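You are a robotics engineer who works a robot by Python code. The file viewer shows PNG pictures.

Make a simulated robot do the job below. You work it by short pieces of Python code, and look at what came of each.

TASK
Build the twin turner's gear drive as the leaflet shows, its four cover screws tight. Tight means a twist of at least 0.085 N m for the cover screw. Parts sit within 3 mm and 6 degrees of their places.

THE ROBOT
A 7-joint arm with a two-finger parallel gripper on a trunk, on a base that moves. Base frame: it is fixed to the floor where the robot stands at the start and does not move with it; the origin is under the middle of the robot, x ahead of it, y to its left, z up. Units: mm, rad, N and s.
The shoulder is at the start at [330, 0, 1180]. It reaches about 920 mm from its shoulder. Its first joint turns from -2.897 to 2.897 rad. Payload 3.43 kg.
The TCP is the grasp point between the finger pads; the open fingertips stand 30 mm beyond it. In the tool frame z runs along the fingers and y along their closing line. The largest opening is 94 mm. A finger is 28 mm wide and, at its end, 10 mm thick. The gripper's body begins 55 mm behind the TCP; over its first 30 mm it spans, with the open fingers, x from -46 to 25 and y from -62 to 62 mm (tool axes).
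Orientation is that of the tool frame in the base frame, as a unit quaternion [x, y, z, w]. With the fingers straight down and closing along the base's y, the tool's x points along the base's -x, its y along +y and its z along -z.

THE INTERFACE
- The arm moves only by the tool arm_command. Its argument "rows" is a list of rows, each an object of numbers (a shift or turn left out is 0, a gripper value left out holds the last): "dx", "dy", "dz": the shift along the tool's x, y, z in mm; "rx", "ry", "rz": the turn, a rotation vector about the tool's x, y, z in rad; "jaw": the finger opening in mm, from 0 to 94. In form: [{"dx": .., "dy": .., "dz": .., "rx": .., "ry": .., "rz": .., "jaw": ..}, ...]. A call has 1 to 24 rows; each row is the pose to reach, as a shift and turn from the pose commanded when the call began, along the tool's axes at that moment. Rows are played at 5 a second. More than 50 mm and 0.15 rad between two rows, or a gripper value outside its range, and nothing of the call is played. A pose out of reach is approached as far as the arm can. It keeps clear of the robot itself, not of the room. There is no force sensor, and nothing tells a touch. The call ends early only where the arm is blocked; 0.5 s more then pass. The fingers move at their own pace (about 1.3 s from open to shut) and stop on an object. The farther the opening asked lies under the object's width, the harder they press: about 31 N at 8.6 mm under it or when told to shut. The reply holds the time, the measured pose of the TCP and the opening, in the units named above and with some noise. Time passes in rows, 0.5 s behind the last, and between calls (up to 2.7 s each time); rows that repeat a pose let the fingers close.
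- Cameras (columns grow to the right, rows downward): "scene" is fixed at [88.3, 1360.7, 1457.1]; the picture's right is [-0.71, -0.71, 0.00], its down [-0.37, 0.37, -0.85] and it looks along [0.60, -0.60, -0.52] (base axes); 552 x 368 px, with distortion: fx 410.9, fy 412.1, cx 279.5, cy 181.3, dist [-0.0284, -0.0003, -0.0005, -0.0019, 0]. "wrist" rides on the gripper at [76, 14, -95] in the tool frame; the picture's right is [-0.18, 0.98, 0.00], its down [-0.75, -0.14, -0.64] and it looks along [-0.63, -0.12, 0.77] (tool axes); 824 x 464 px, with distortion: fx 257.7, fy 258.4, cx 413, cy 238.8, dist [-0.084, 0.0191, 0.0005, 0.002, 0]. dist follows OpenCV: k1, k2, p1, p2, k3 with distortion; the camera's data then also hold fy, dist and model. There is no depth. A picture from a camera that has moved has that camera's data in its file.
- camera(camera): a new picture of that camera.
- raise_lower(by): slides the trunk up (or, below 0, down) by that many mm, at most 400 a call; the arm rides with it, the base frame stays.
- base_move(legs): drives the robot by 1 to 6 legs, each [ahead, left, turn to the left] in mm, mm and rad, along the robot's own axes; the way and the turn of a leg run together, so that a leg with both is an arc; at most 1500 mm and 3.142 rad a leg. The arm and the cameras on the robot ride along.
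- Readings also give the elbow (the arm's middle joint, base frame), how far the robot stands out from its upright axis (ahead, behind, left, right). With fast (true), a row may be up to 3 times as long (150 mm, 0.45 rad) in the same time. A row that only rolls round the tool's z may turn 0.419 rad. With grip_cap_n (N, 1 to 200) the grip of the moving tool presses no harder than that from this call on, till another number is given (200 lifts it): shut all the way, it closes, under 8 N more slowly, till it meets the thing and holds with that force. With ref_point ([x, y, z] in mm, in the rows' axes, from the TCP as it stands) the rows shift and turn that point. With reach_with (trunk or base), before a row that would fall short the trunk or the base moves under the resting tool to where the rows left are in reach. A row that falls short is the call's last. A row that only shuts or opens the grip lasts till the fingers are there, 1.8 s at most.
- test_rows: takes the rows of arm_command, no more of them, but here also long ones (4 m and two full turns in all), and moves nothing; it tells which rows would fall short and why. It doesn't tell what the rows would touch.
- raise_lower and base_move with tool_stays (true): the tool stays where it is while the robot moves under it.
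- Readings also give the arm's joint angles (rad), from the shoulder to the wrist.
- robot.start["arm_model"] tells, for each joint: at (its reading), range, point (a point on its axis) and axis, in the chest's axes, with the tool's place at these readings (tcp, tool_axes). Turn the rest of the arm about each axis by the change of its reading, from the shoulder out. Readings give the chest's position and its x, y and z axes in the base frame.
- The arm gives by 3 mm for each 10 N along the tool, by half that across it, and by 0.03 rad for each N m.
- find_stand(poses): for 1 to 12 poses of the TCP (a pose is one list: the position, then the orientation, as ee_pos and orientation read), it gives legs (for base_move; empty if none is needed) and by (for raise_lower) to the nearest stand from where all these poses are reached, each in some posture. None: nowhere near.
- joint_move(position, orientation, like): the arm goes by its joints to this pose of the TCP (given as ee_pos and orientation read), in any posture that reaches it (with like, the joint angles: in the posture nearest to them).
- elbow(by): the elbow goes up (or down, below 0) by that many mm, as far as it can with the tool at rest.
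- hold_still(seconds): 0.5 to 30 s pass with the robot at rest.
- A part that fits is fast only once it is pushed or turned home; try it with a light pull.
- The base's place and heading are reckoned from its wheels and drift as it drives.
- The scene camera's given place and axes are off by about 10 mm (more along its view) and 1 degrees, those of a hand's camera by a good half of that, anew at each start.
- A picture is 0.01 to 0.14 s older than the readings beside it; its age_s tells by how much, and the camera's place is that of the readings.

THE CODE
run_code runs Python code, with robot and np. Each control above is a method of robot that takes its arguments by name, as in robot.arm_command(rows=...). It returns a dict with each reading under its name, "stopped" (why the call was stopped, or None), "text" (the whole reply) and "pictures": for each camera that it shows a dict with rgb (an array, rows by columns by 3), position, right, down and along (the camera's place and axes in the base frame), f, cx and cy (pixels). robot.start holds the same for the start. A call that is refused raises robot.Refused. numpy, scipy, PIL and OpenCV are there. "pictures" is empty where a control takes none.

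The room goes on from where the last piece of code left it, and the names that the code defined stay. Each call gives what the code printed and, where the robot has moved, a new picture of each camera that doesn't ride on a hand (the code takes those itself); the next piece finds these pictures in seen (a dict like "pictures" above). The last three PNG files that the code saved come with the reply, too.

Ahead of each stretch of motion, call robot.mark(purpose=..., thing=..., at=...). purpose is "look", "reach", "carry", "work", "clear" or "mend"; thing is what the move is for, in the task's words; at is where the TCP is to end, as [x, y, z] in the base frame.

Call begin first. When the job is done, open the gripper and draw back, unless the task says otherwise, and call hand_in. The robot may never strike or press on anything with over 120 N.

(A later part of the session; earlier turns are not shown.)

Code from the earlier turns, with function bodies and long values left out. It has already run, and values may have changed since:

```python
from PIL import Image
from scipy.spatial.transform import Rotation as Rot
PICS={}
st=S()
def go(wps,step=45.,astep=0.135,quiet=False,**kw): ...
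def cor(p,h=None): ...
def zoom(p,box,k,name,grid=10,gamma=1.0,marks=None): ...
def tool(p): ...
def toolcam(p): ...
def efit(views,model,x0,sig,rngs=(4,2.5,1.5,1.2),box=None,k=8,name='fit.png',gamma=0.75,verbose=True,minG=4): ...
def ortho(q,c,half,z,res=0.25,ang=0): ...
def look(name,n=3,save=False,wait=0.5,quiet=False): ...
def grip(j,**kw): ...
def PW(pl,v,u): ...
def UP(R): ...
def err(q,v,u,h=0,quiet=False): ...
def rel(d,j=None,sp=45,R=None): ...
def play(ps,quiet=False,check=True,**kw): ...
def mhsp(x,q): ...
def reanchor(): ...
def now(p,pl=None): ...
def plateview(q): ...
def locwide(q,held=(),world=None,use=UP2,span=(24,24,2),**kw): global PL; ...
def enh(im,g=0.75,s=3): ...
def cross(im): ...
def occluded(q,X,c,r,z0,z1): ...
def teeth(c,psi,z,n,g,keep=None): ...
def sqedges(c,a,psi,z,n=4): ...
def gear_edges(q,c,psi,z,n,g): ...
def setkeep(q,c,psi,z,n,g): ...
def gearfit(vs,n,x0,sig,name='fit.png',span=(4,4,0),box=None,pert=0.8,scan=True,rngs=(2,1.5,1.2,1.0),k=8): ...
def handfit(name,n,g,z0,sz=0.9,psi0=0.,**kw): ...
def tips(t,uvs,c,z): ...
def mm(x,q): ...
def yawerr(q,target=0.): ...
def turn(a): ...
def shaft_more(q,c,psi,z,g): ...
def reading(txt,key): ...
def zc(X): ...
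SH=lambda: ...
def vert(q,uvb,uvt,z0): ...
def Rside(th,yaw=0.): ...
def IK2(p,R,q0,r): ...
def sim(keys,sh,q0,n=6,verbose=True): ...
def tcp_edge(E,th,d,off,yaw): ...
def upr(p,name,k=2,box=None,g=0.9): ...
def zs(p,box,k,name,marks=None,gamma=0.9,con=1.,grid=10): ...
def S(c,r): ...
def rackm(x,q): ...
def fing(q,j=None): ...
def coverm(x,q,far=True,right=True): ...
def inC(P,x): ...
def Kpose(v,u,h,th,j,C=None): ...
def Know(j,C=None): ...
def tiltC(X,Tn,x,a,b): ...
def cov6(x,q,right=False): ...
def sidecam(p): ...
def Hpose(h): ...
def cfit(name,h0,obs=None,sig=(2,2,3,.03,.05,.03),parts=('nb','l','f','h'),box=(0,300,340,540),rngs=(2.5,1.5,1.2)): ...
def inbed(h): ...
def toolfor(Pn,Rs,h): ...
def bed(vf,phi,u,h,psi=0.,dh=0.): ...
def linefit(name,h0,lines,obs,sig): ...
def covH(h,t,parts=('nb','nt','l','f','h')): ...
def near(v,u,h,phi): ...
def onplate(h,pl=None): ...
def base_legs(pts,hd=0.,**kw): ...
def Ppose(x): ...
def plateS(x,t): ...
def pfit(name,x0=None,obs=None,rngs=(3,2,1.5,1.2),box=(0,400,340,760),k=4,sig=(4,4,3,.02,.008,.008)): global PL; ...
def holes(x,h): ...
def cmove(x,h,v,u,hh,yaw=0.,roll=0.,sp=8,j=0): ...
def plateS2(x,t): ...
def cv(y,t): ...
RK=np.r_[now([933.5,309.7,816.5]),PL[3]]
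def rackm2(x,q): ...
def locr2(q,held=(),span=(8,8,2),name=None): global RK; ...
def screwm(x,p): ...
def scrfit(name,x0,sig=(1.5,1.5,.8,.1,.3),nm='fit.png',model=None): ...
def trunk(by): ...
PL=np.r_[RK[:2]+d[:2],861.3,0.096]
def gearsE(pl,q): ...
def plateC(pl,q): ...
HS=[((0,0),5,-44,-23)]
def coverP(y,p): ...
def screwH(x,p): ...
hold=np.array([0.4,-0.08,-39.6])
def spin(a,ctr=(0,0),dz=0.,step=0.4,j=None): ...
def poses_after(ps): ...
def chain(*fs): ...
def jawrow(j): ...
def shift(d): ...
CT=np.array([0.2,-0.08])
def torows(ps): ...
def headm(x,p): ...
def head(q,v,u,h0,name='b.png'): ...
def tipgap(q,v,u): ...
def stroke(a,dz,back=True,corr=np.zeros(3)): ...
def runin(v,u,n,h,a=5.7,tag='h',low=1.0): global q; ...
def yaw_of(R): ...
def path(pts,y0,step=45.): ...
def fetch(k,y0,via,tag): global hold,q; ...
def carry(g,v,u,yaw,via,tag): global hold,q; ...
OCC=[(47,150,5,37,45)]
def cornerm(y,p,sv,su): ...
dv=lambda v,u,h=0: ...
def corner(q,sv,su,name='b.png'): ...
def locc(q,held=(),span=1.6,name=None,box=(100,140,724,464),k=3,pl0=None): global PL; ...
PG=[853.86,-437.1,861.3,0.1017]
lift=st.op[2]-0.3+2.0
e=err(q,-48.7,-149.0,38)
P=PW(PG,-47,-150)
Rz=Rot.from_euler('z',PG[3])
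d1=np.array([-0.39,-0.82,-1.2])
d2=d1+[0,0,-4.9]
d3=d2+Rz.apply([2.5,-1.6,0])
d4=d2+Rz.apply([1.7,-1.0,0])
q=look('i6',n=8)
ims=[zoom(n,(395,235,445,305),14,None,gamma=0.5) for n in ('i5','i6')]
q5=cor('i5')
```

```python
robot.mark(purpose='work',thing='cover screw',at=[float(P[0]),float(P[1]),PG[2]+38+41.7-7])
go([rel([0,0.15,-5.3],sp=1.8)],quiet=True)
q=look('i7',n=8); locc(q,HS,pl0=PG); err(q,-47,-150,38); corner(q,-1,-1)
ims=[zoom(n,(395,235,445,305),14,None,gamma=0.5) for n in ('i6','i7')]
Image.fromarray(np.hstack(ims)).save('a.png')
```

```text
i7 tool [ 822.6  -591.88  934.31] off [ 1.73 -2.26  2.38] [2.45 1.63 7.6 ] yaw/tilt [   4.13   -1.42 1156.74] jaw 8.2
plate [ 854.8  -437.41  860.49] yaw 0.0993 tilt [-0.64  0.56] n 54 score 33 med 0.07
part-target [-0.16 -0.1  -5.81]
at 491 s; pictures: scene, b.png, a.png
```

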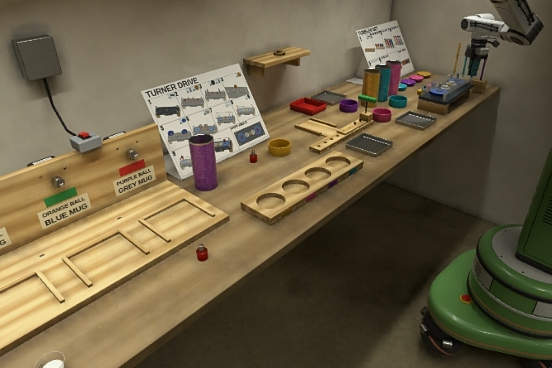

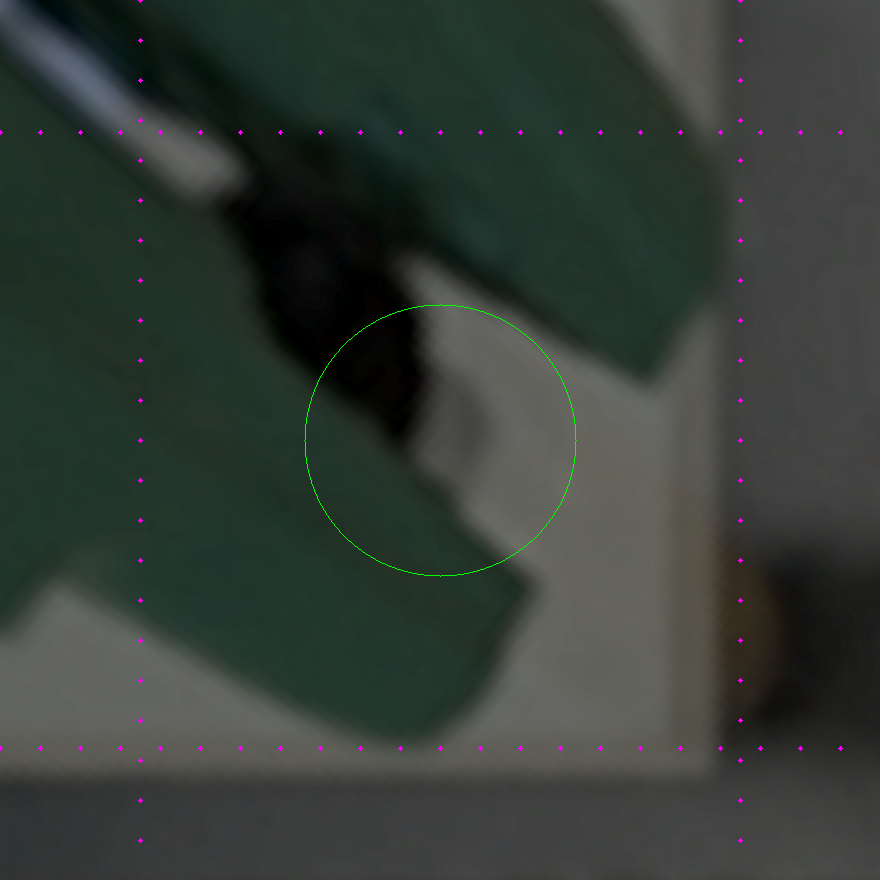

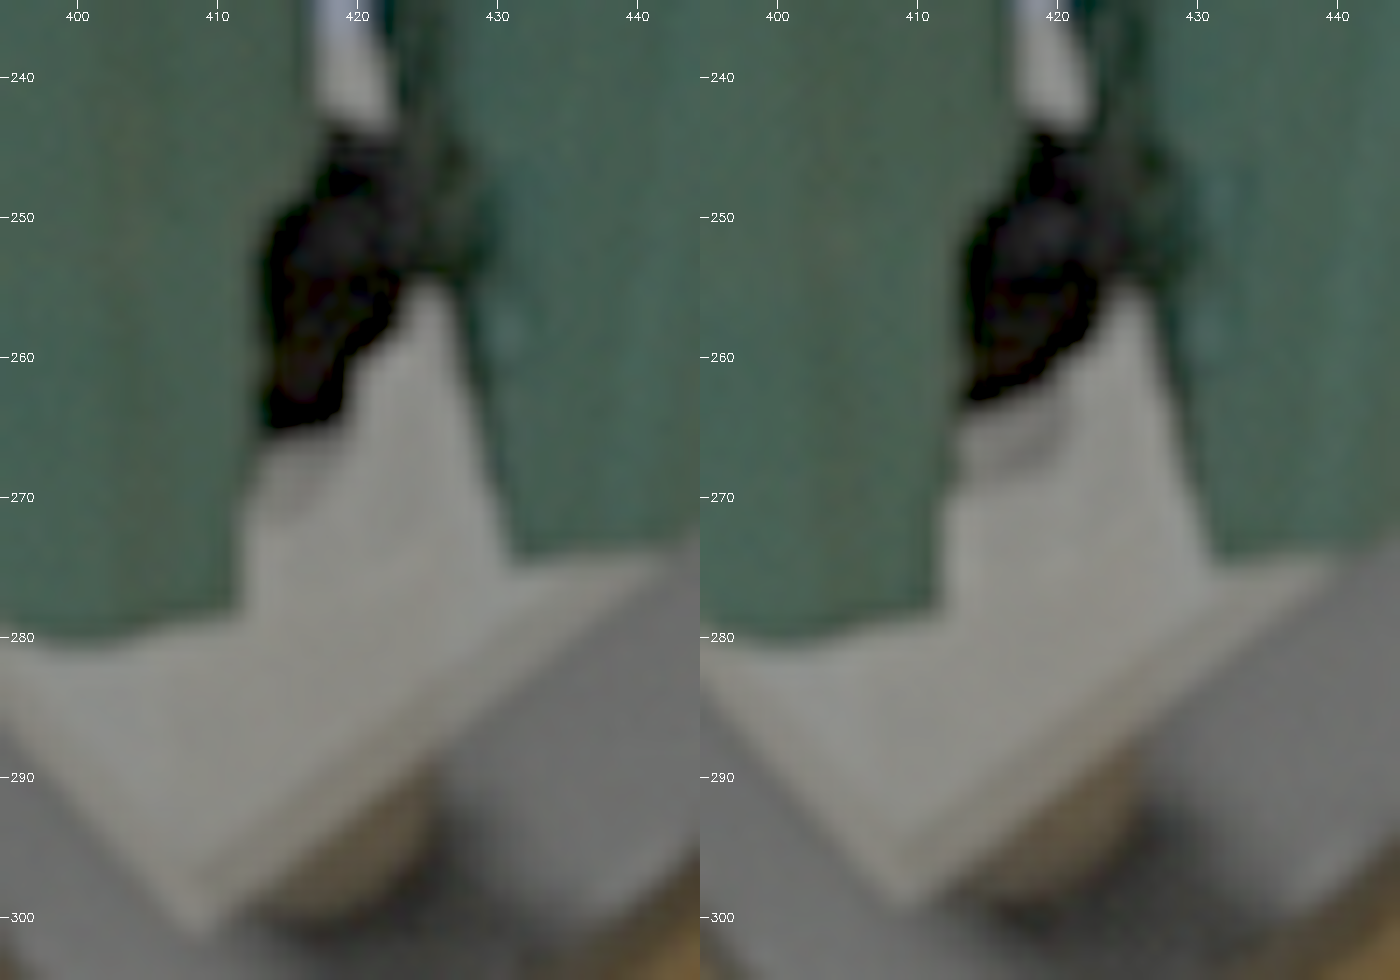

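```python
print(CT)
play(chain(lambda:spin(2.66,CT,dz=0,step=0.38),lambda:spin(1.62,CT,dz=2.2,step=0.41),jawrow(14)),quiet=True); print(st.r['joint angles'])
play(spin(-4.28,CT,step=0.41),quiet=True)
q=look('j0',n=6); locc(q,HS,pl0=PG); h=head(q,-47,-150,10.7); print(tipgap(q,-47,-150)); corner(q,-1,-1,'a.png')
```

```text
[ 0.2  -0.08]
[-1.419, -0.698, 2.105, 1.381, 0.599, -1.745, 2.442]
j0 tool [ 823.38 -591.99  934.8 ] off [ 2.51 -2.37  0.67] [-0.1   4.95  1.38] yaw/tilt [   3.76    2.98 1150.52] jaw 14.3
plate [ 854.74 -437.51  862.33] yaw 0.0985 tilt [-0.24  0.89] n 43 score 30 med 0.07
head top above cover 9.77
[  0.2    0.77 -34.54]
at 497 s; pictures: scene, b.png, a.png
```

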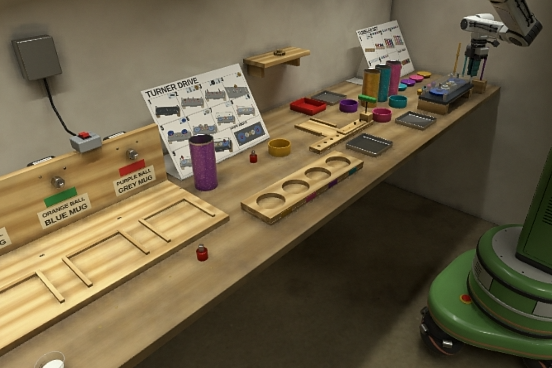

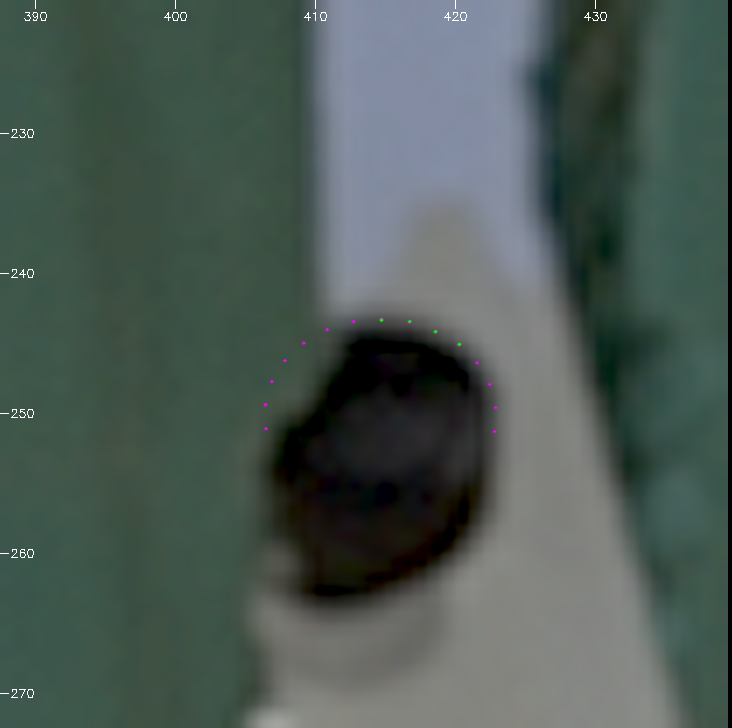

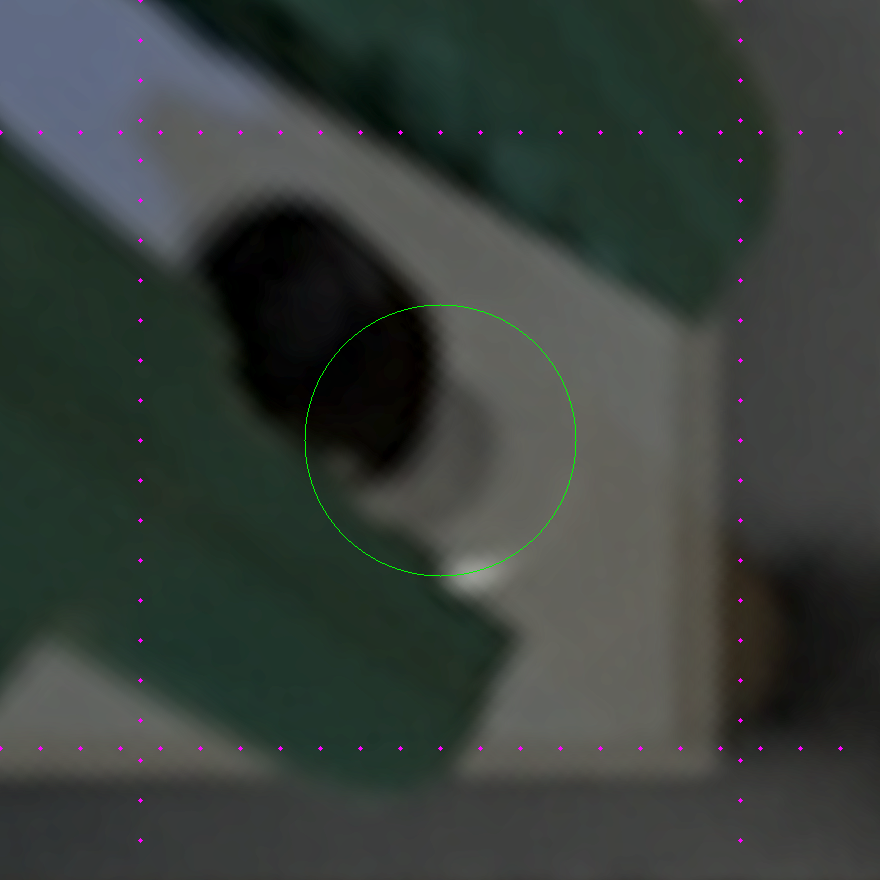

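```python
def runin(v,u,n,h,a=5.7,tag='h',low=1.0,stop=0):
    global q
    for i in range(n):
        g=tipgap(q,v,u); gap=-g[2]-30; want=max(low,h-4.4-0.13*a); c=np.zeros(3)
        if np.hypot(*(g[:2]-CT))>1.1: c[:2]=UP(st.tR).apply([*(g[:2]-CT),0])[:2]*0.7
        j=stroke(a,float(np.clip(want-gap,-1.3,0.5)),corr=c)
        q=look(tag+str(i),n=4,quiet=True,wait=0); locc(q,HS,pl0=PG)
        if np.abs(PL[:3]-np.array(PG[:3])).max()>3.5: print('odd fit'); return h
        h1=head(q,v,u,h-0.3); print('  J7 %.2f/%.2f'%(j,st.r['joint angles'][6]),'cover in hand',tipgap(q,v,u).round(2))
        if (h-h1<0.15 and h1<6.5) or h1<stop: return h1
        h=h1
    return h
PG=[854.3,-437.4,861.3,0.100]
robot.mark(purpose='work',thing='cover screw',at=[float(P[0]),float(P[1]),931])
h=runin(-47,-150,4,9.9,a=4.3,tag='ja')
```

```text
plate [ 854.66 -437.57  862.45] yaw 0.0983 tilt [-0.24  0.49] n 44 score 31 med 0.17
head top above cover 9.28
  J7 2.44/-1.61 cover in hand [  0.36   0.79 -34.06]
plate [ 850.6  -438.39  862.97] yaw 0.1027 tilt [-0.42 -0.62] n 41 score 31 med 0.07
odd fit
at 510 s; pictures: scene, b.png
```

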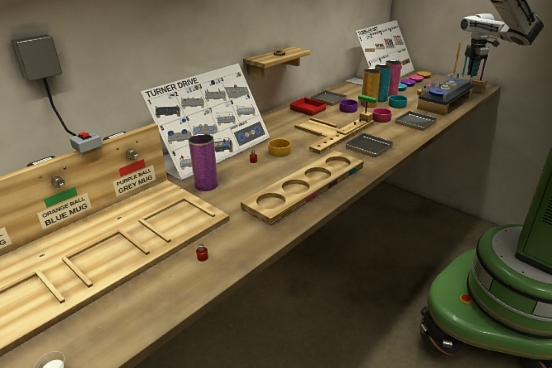

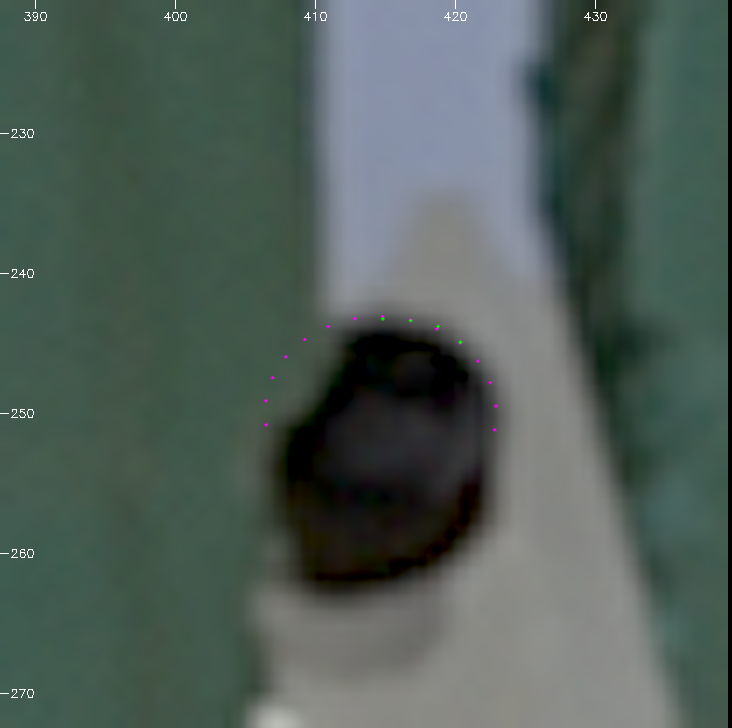

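```python
print(tipgap(q,-47,-150), st.op, st.oR.as_rotvec()*1000); head(q,-47,-150,9)
q=look('ja1b',n=6,wait=0); locc(q,HS,pl0=PG); print(tipgap(q,-47,-150)); h=head(q,-47,-150,9)
```

```text
[ -1.78   3.14 -33.68] [ 2.1  -2.46 -0.15] [-2.54  2.9   4.63]
head top above cover 10.75
ja1b tool [ 822.97 -592.08  934.64] off [ 2.1  -2.46 -0.15] [-2.54  2.9   4.63] yaw/tilt [   0.43    2.57 1153.77] jaw 13.8
plate [ 850.55 -438.4   862.93] yaw 0.1025 tilt [-0.25 -0.84] n 41 score 32 med 0.07
[ -1.79   3.19 -33.7 ]
head top above cover 10.75
at 510 s; pictures: b.png
```

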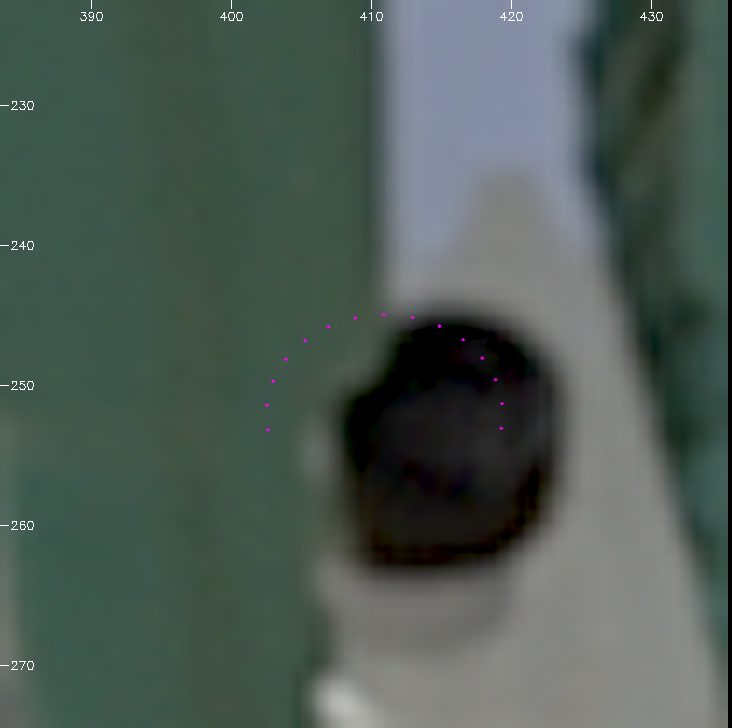

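```python
def locn(q,v,u,g,span=0.4):
    "plate fit started from where the post should be in the hand"
    T=st.tp+UP(st.tR).apply(g); pl=np.array(PG,float); pl[:2]+=T[:2]-PW(pl,v,u); pl[2]=T[2]-38
    locc(q,HS,pl0=pl,span=span); g1=tipgap(q,v,u); return g1,np.abs(g1-g).max()<1.6
g,ok=locn(q,-47,-150,np.array([0.3,0.7,-33.7])); print(g,ok); h=head(q,-47,-150,9)
def runin(v,u,n,h,a=5.7,tag='h',low=1.0,stop=0):
    global q
    for i in range(n):
        g=tipgap(q,v,u); gap=-g[2]-30; want=max(low,h-4.4-0.13*a); c=np.zeros(3); g=g.copy()
        if np.hypot(*(g[:2]-CT))>1.1: c[:2]=UP(st.tR).apply([*(g[:2]-CT),0])[:2]*0.7; g[:2]-=0.7*(g[:2]-CT)
        dz=float(np.clip(want-gap,-1.3,0.5)); g[2]-=dz
        j=stroke(a,dz,corr=c)
        q=look(tag+str(i),n=4,quiet=True,wait=0); g,ok=locn(q,v,u,g)
        if not ok: print('odd fit',g); return h
        h1=head(q,v,u,h-0.3); print('  J7 %.2f/%.2f'%(j,st.r['joint angles'][6]),'cover in hand',g.round(2))
        if (h-h1<0.1 and h1<6.5) or h1<stop: return h1
        h=h1
    return h
if ok: h=runin(-47,-150,6,h,a=4.3,tag='jb',stop=6.0)
```

```text
plate [ 854.75 -437.6   862.  ] yaw 0.0992 tilt [-0.75  0.14] n 46 score 30 med 0.17
[  0.43   0.26 -34.69] True
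head top above cover 8.41
plate [ 853.89 -438.16  862.81] yaw 0.0990 tilt [-0.09  0.3 ] n 43 score 30 med 0.07
head top above cover 8.04
  J7 2.45/-1.61 cover in hand [  0.28   0.49 -33.47]
plate [ 853.59 -438.49  861.25] yaw 0.0964 tilt [ 1.55 -1.15] n 46 score 27 med 0.20
head top above cover 7.99
  J7 2.45/-1.59 cover in hand [  0.25   0.85 -32.37]
plate [ 853.48 -439.73  862.3 ] yaw 0.0968 tilt [ 1.2  -0.31] n 49 score 30 med 0.20
head top above cover 7.33
  J7 2.44/-1.61 cover in hand [  0.99   0.38 -33.52]
plate [ 853.09 -439.52  862.94] yaw 0.0977 tilt [ 0.13 -1.31] n 47 score 31 med 0.17
head top above cover 6.18
  J7 2.46/-1.59 cover in hand [  0.51  -0.08 -32.47]
plate [ 855.48 -438.31  863.61] yaw 0.0982 tilt [-0.18  0.05] n 48 score 30 med 0.17
head top above cover 5.87
  J7 2.44/-1.61 cover in hand [  0.36   0.89 -31.85]
at 542 s; pictures: scene, b.png
```

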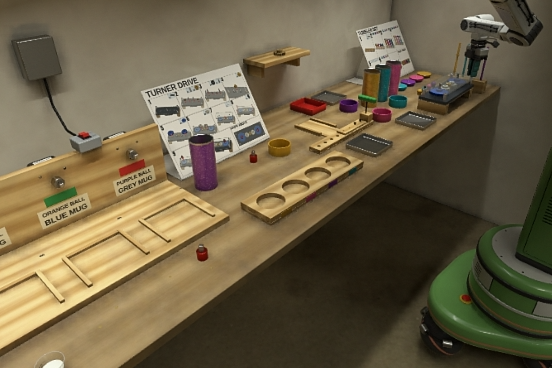

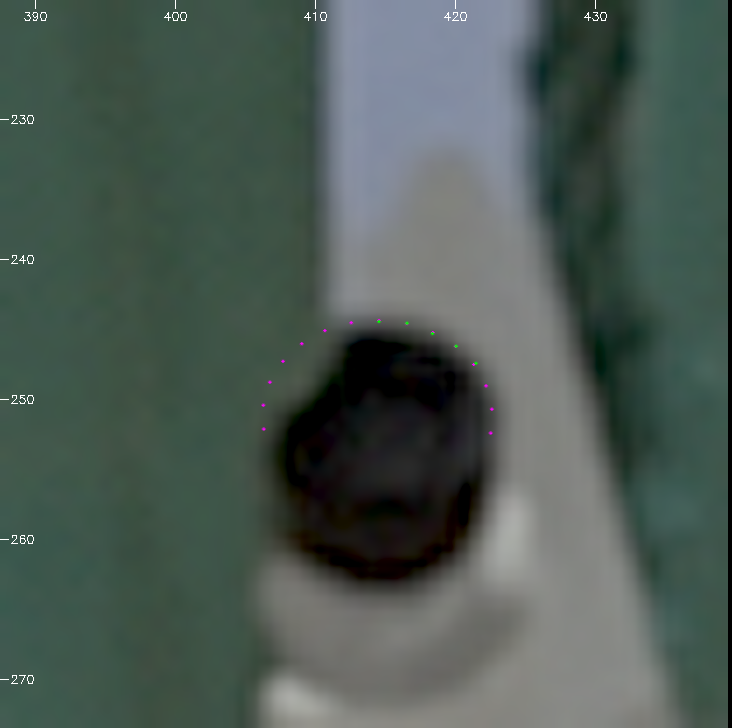

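```python
q=look('jc',n=10,wait=0); g,ok=locn(q,-47,-150,np.array([0.3,0.6,-32.0])); print(g)
corner(q,1,-1,'a.png'); corner(q,-1,-1,'b.png')
pv=plateview(q); Image.fromarray(enh(ortho(pv,np.array([0,-60.]),130,32,res=0.25),0.8,10)).save('c.png')
```

```text
jc tool [ 824.11 -592.88  933.44] off [ 3.24 -3.27  2.17] [-2.13  1.19  8.16] yaw/tilt [  -0.19    0.82 1157.31] jaw 14.0
plate [ 855.45 -438.33  863.56] yaw 0.0980 tilt [ 0.   -0.22] n 48 score 31 med 0.17
[  0.35   0.92 -31.87]
at 542 s; pictures: a.png, b.png, c.png
```

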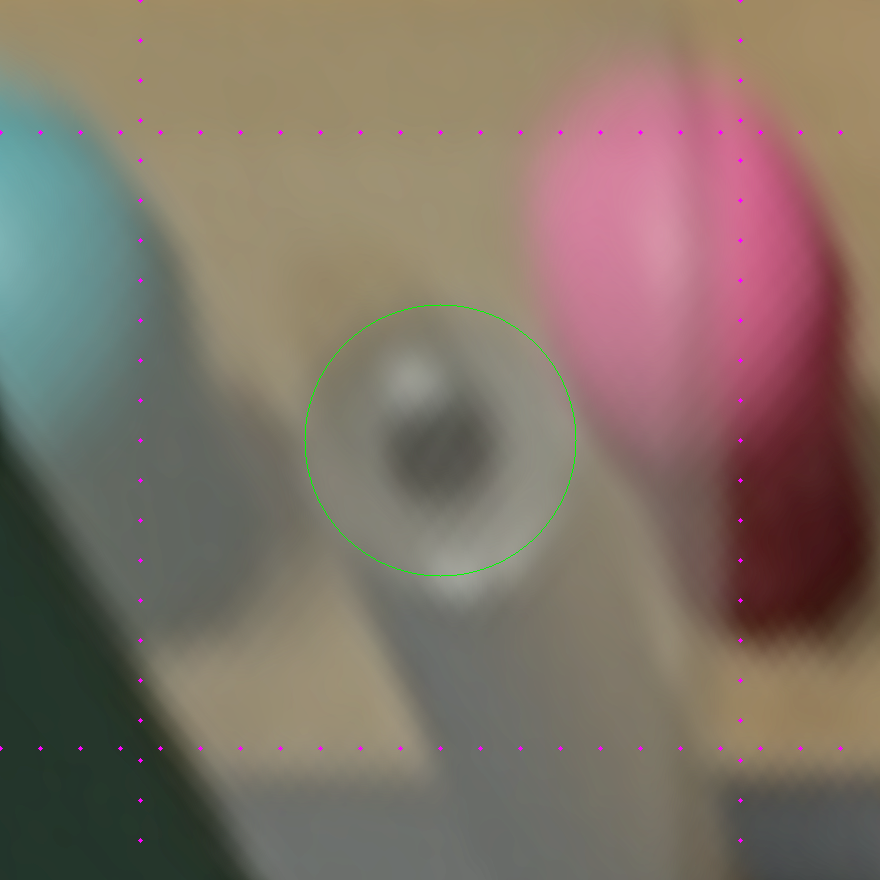

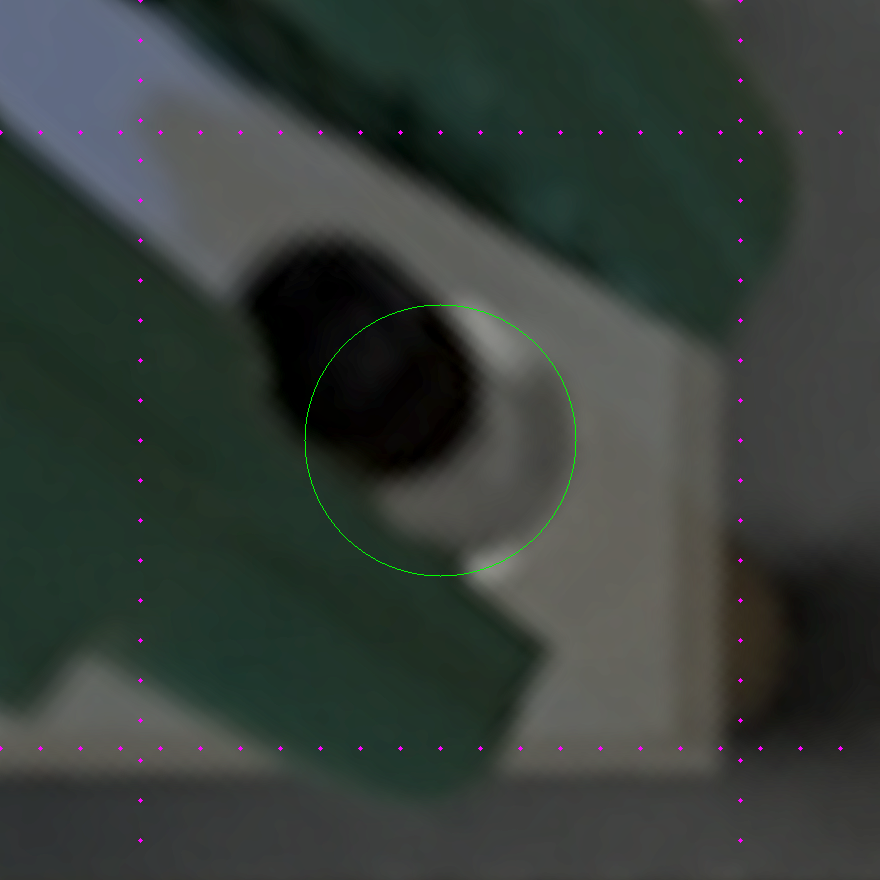

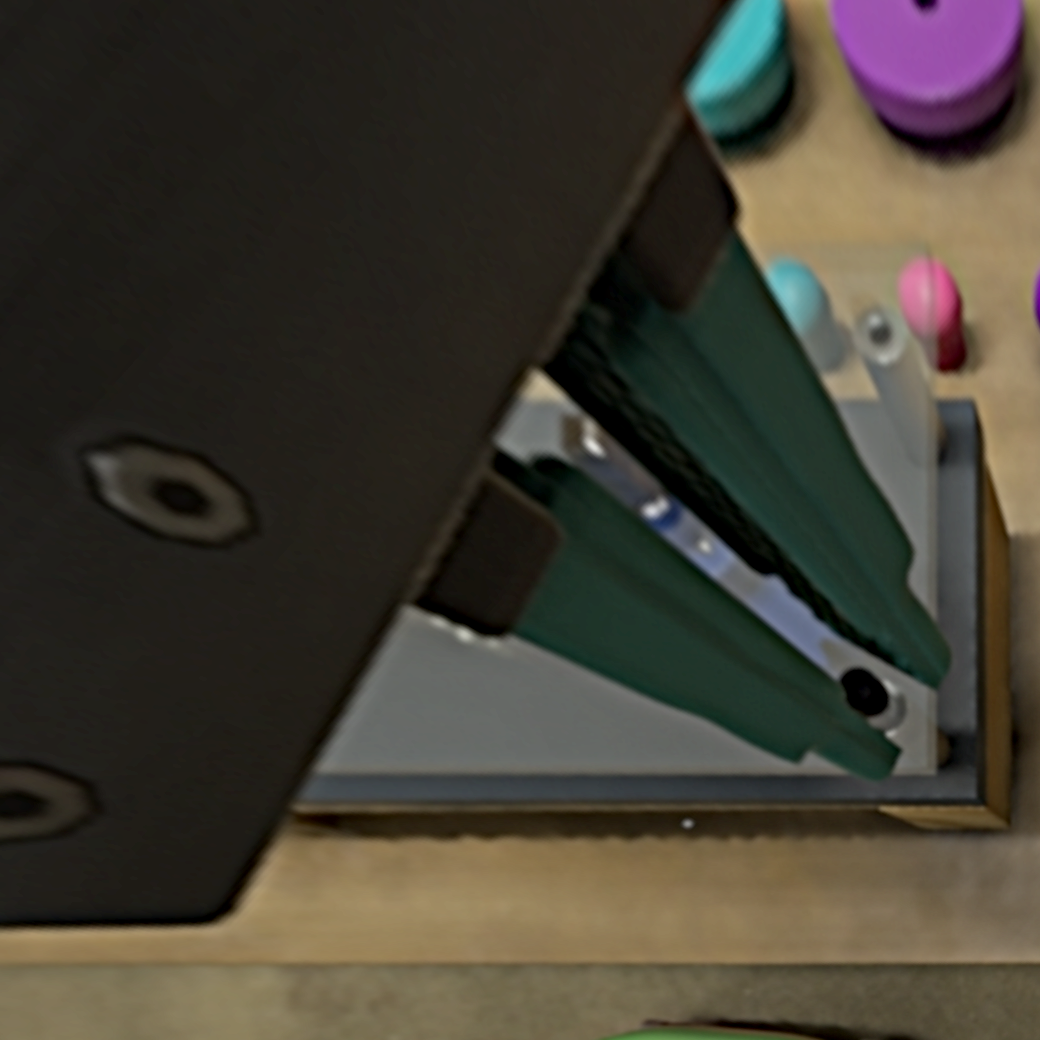

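```python
OCC.append((-47,-150,5,38,45)) if not any(o[0]==-47 and o[1]==-150 for o in OCC) else None
print(OCC,RK)
p=st.p+st.op; y0=yaw_of(st.oR*st.R); S_=PW(RK,0.1,-156.1-39.03*2); print(p,y0,S_)
via=[(p+[0,0,14],y0,14,7),(p+[8,20,50],y0-0.1,14,22),((885,-330,990),0.4,18,45),((925,20,990),RK[3],18,45),((S_[0]-3,S_[1]-20,972),RK[3],18,40),((S_[0],S_[1],945),RK[3],18,34)]
ps=path(via+[((S_[0],S_[1],905),RK[3],18,28)],y0); print(len(ps))
sel=ps[::2]+[ps[-1]]
print(robot.test_rows(rows=torows(sel))['text'])
```

```text
[(47, 150, 5, 37, 45), (-47, -150, 5, 38, 45)] [921.23 353.71 816.54   0.1 ]
[ 824.11 -592.88  933.44] 1.157309045587027 [944.52 120.72]
24
every row is in reach
at 542 s; pictures: scene
```

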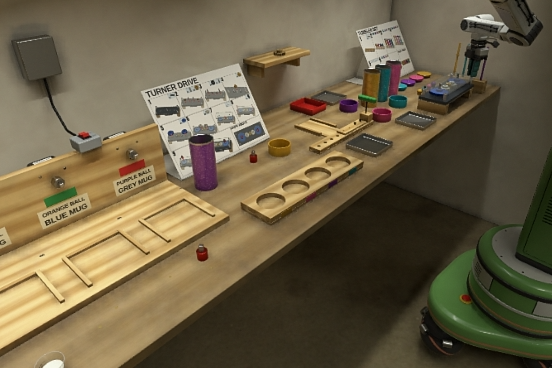

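```python
g=fetch(2,y0,via,'k'); print(st.r['joint angles'])
zoom(q,(330,180,500,330),6,'b.png',gamma=0.6);
```

```text
t 546.9 tcp [941.7 122.3 902.9] err [ 0.41 -1.68  0.07] rerr(mrad) [-0.13  1.29  2.96] jaw 18.1 stop None
  q [-2.405, -0.785, 1.105, 2.094, 0.686, -1.646, 1.426] elbow [837.4, -202.0, 1113.5] base [300.8, -62.6, 0.007] trunk [-580.0, 30.0]
fit [922.43 352.55 817.07   0.1   -1.93  -1.59] sd [0.37 0.14 0.18 0.   0.57 2.04] med px 0.17 n 188 / 204
fit [922.85 352.7  816.69   0.1   -2.75   0.43] sd [0.3  0.15 0.16 0.   0.64 2.08] med px 0.19 n 147 / 204
head top in hand [ -0.19   0.51 -25.02]
[-2.416, -0.763, 1.065, 1.972, 0.654, -1.552, 1.388]
at 549 s; pictures: scene, b.png
```

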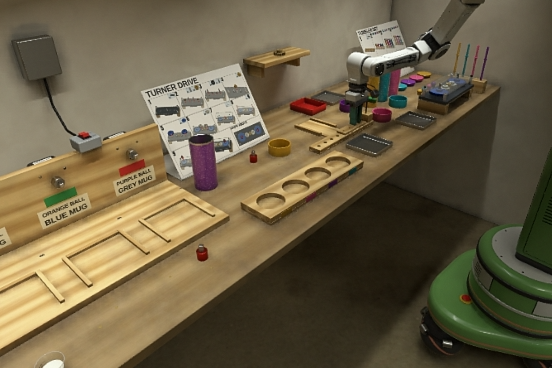

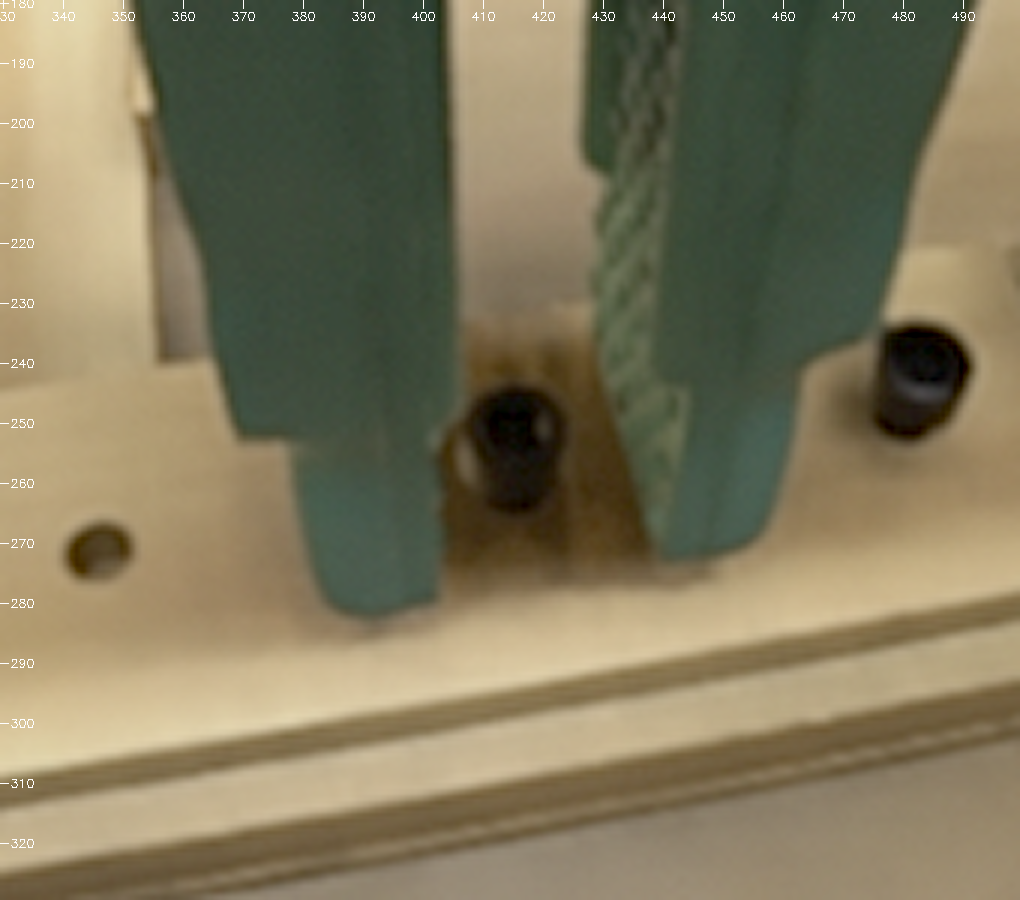

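```python
def carry(g,v,u,yaw,via,tag):
    global q,hold
    go([rel(UP(st.tR).apply([g[0]-0.2,g[1],0]),sp=2)],quiet=True); grip(0,quiet=True)
    P=PW(PG,v,u); robot.mark(purpose='carry',thing='cover screw',at=[float(P[0]),float(P[1]),934])
    p=st.p+st.op; y0=yaw_of(st.oR*st.R)
    play(path([(p+[0,0,15],y0,0,6)]+via+[((P[0],P[1],PG[2]+38+42+9),yaw,0,14)],y0))
    q=look(tag,n=8,quiet=True); t=toolcam(tag)
    x=efit([t],screwH,[0.2,-0.08,g[2],4.43,6.1,2.42,10.6],[.6,.1,.4,.03,.05,.03,.05],rngs=(2.5,1.5,1.2),name='c.png',k=16,gamma=0.5,box=(16,22)); hold=np.array([x[0]-0.08,x[1],x[2]-17.4]); print('hold',hold)
    locc(q,HS,name='a.png',box=(100,140,724,464),pl0=PG); err(q,v,u,38)
P=PW(PG,47,-150); print(P)
via=[((944,121,915),0.1,0,22),((940,105,965),0.1,0,35),((930,45,995),0.1,0,42),((905,-300,995),0.5,0,45),((P[0]-2,P[1]+35,985),0.9,0,45),((P[0],P[1]+5,968),0.9,0,28)]
carry(g,47,-150,0.9,via,'l')
```

```text
[ 916.04 -581.96]
t 556.9 tcp [ 918.  -578.4  951.6] err [ 2.6  -0.01  1.31] rerr(mrad) [-2.12  1.58  0.51] jaw 8.1 stop None
  q [-1.503, -0.976, 1.735, 1.312, 0.96, -1.557, -1.269] elbow [645.1, -375.1, 1180.5] base [300.8, -62.6, 0.006] trunk [-580.0, 30.0]
fit [  0.62  -0.12 -24.79   4.44   6.1    2.42  10.59] sd [0.2  0.07 0.32 0.03 0.05 0.03 0.05] med px 0.17 n 26 / 27
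hold [  0.54  -0.12 -42.19]
plate [ 854.08 -436.73  861.48] yaw 0.0986 tilt [-4.62 -3.13] n 325 score 237 med 0.20
part-target [1.4  2.09 9.4 ]
at 557 s; pictures: scene, c.png, a.png
```

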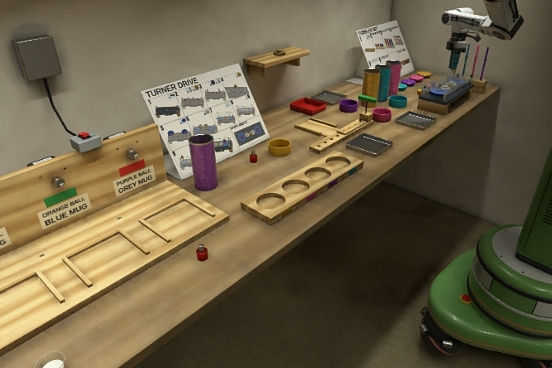

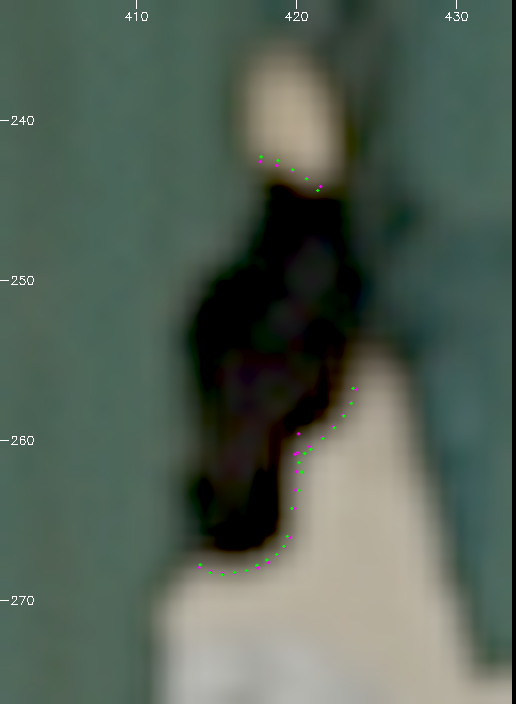

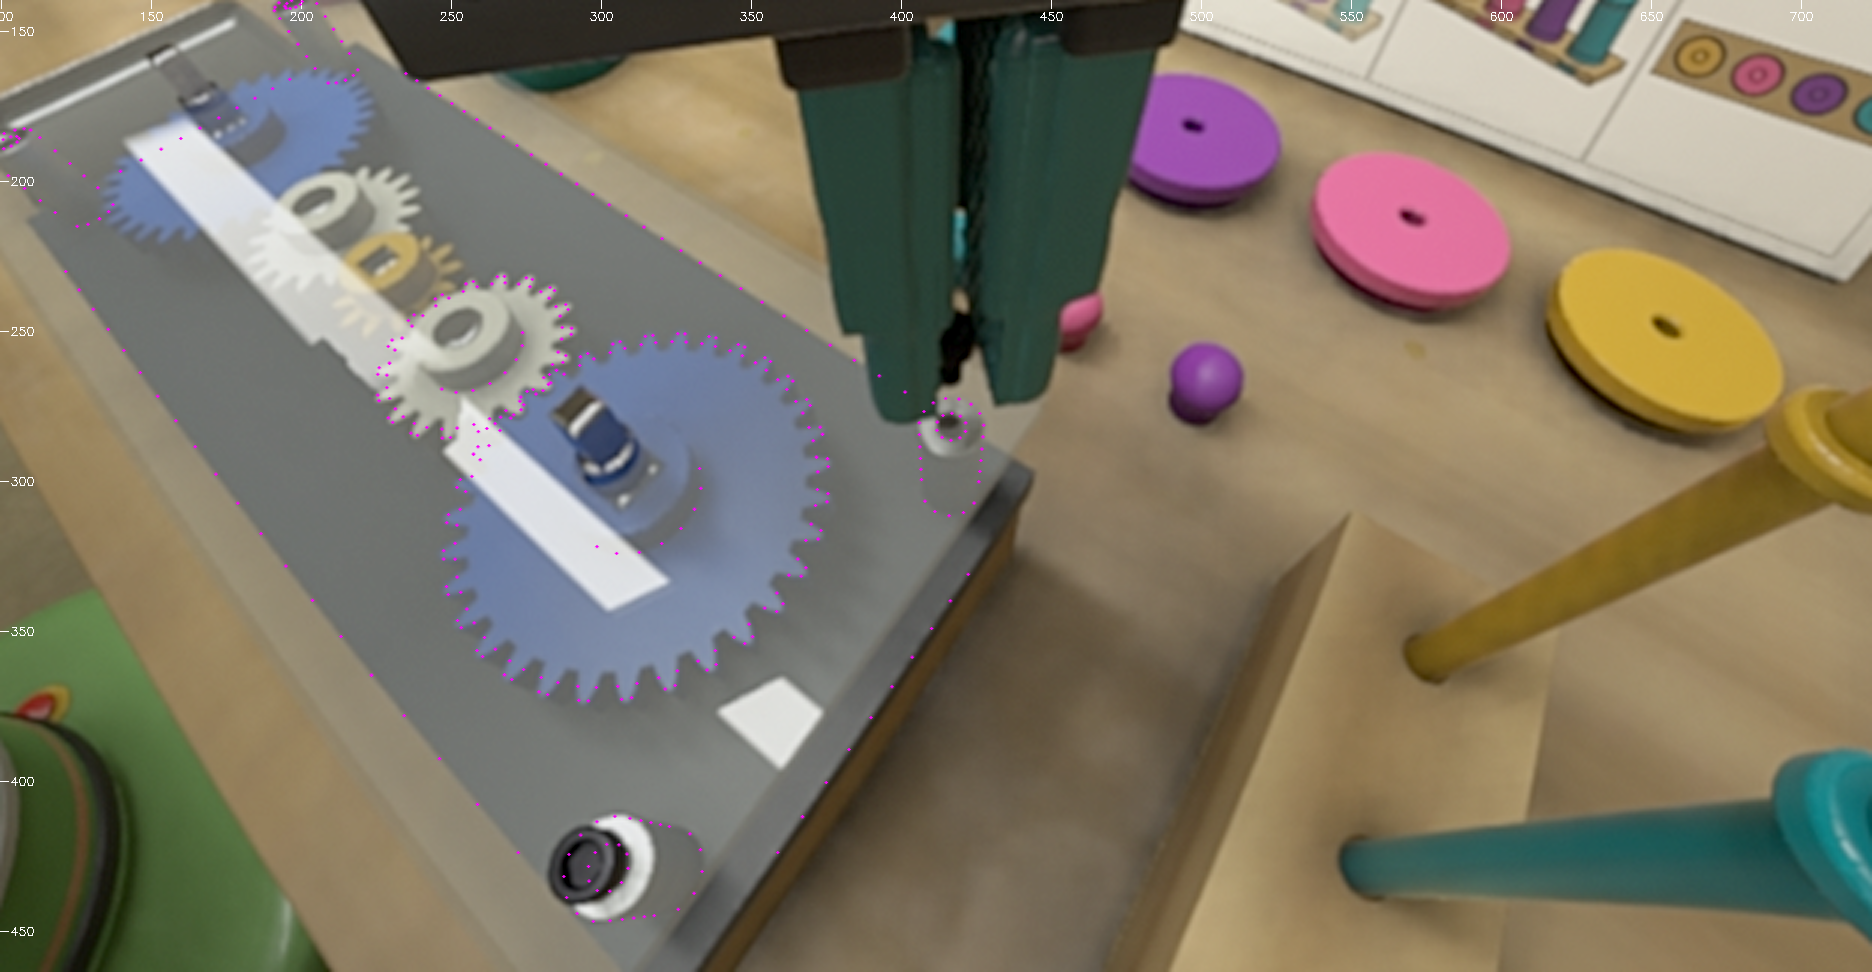

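```python
hold[0]=0.4
e=err(q,46.4,-149.6,38)
go([rel([-e[0],-e[1],-3.5],sp=3.5),rel([-e[0],-e[1],-e[2]+2.2],sp=2.5)],quiet=True)
q=look('l1',n=8); locc(q,HS,pl0=PG); e=err(q,46.4,-149.6,38); corner(q,1,-1)
```

```text
part-target [1.95 1.64 9.41]
l1 tool [ 915.76 -582.82  943.26] off [ 2.31 -2.79  0.17] [-2.93  1.44  2.7 ] yaw/tilt [  1.26  -5.96 901.77] jaw 8.1
plate [ 854.32 -436.97  860.89] yaw 0.1007 tilt [-3.76 -3.02] n 309 score 225 med 0.20
part-target [ 0.38 -0.78  2.18]
at 559 s; pictures: scene, b.png
```

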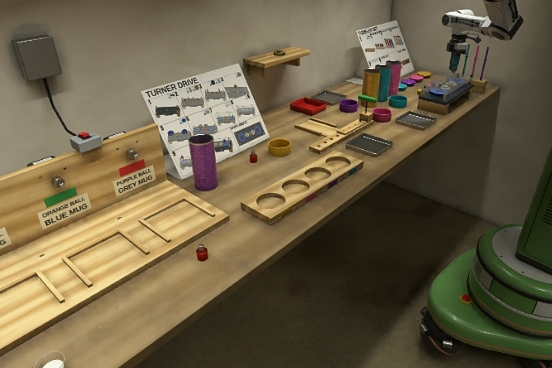

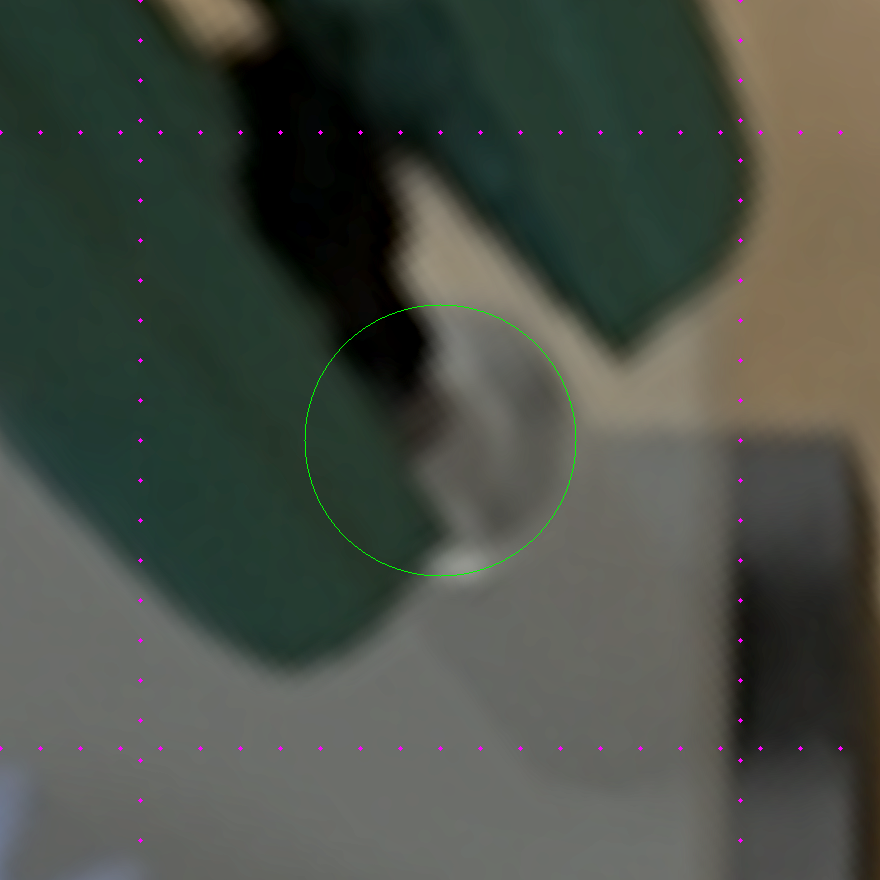

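```python
ep=err(q,47,-150,38)
go([rel([-0.25,0.7,-1.2],sp=2),rel([-0.25,0.7,-5.2],sp=2),rel([-ep[0],-ep[1],-7],sp=2),rel([-ep[0],-ep[1],-ep[2]-6-3],sp=2)],quiet=True)
q=look('l2',n=8); locc(q,HS,pl0=PG); e=err(q,47,-150,38); corner(q,1,-1)
ims=[zoom(n,(395,235,445,305),14,None,gamma=0.5) for n in ('l1','l2')]
Image.fromarray(np.hstack(ims)).save('a.png')
```

```text
part-target [-0.26 -0.44  2.18]
l2 tool [ 915.05 -582.45  933.94] off [ 1.34 -2.86  2.03] [-6.6   0.29  3.05] yaw/tilt [ -2.67  -5.39 902.13] jaw 8.1
plate [ 853.26 -436.95  860.58] yaw 0.1005 tilt [-5.38 -2.62] n 298 score 208 med 0.20
part-target [ 0.24 -0.06 -6.73]
at 561 s; pictures: scene, b.png, a.png
```

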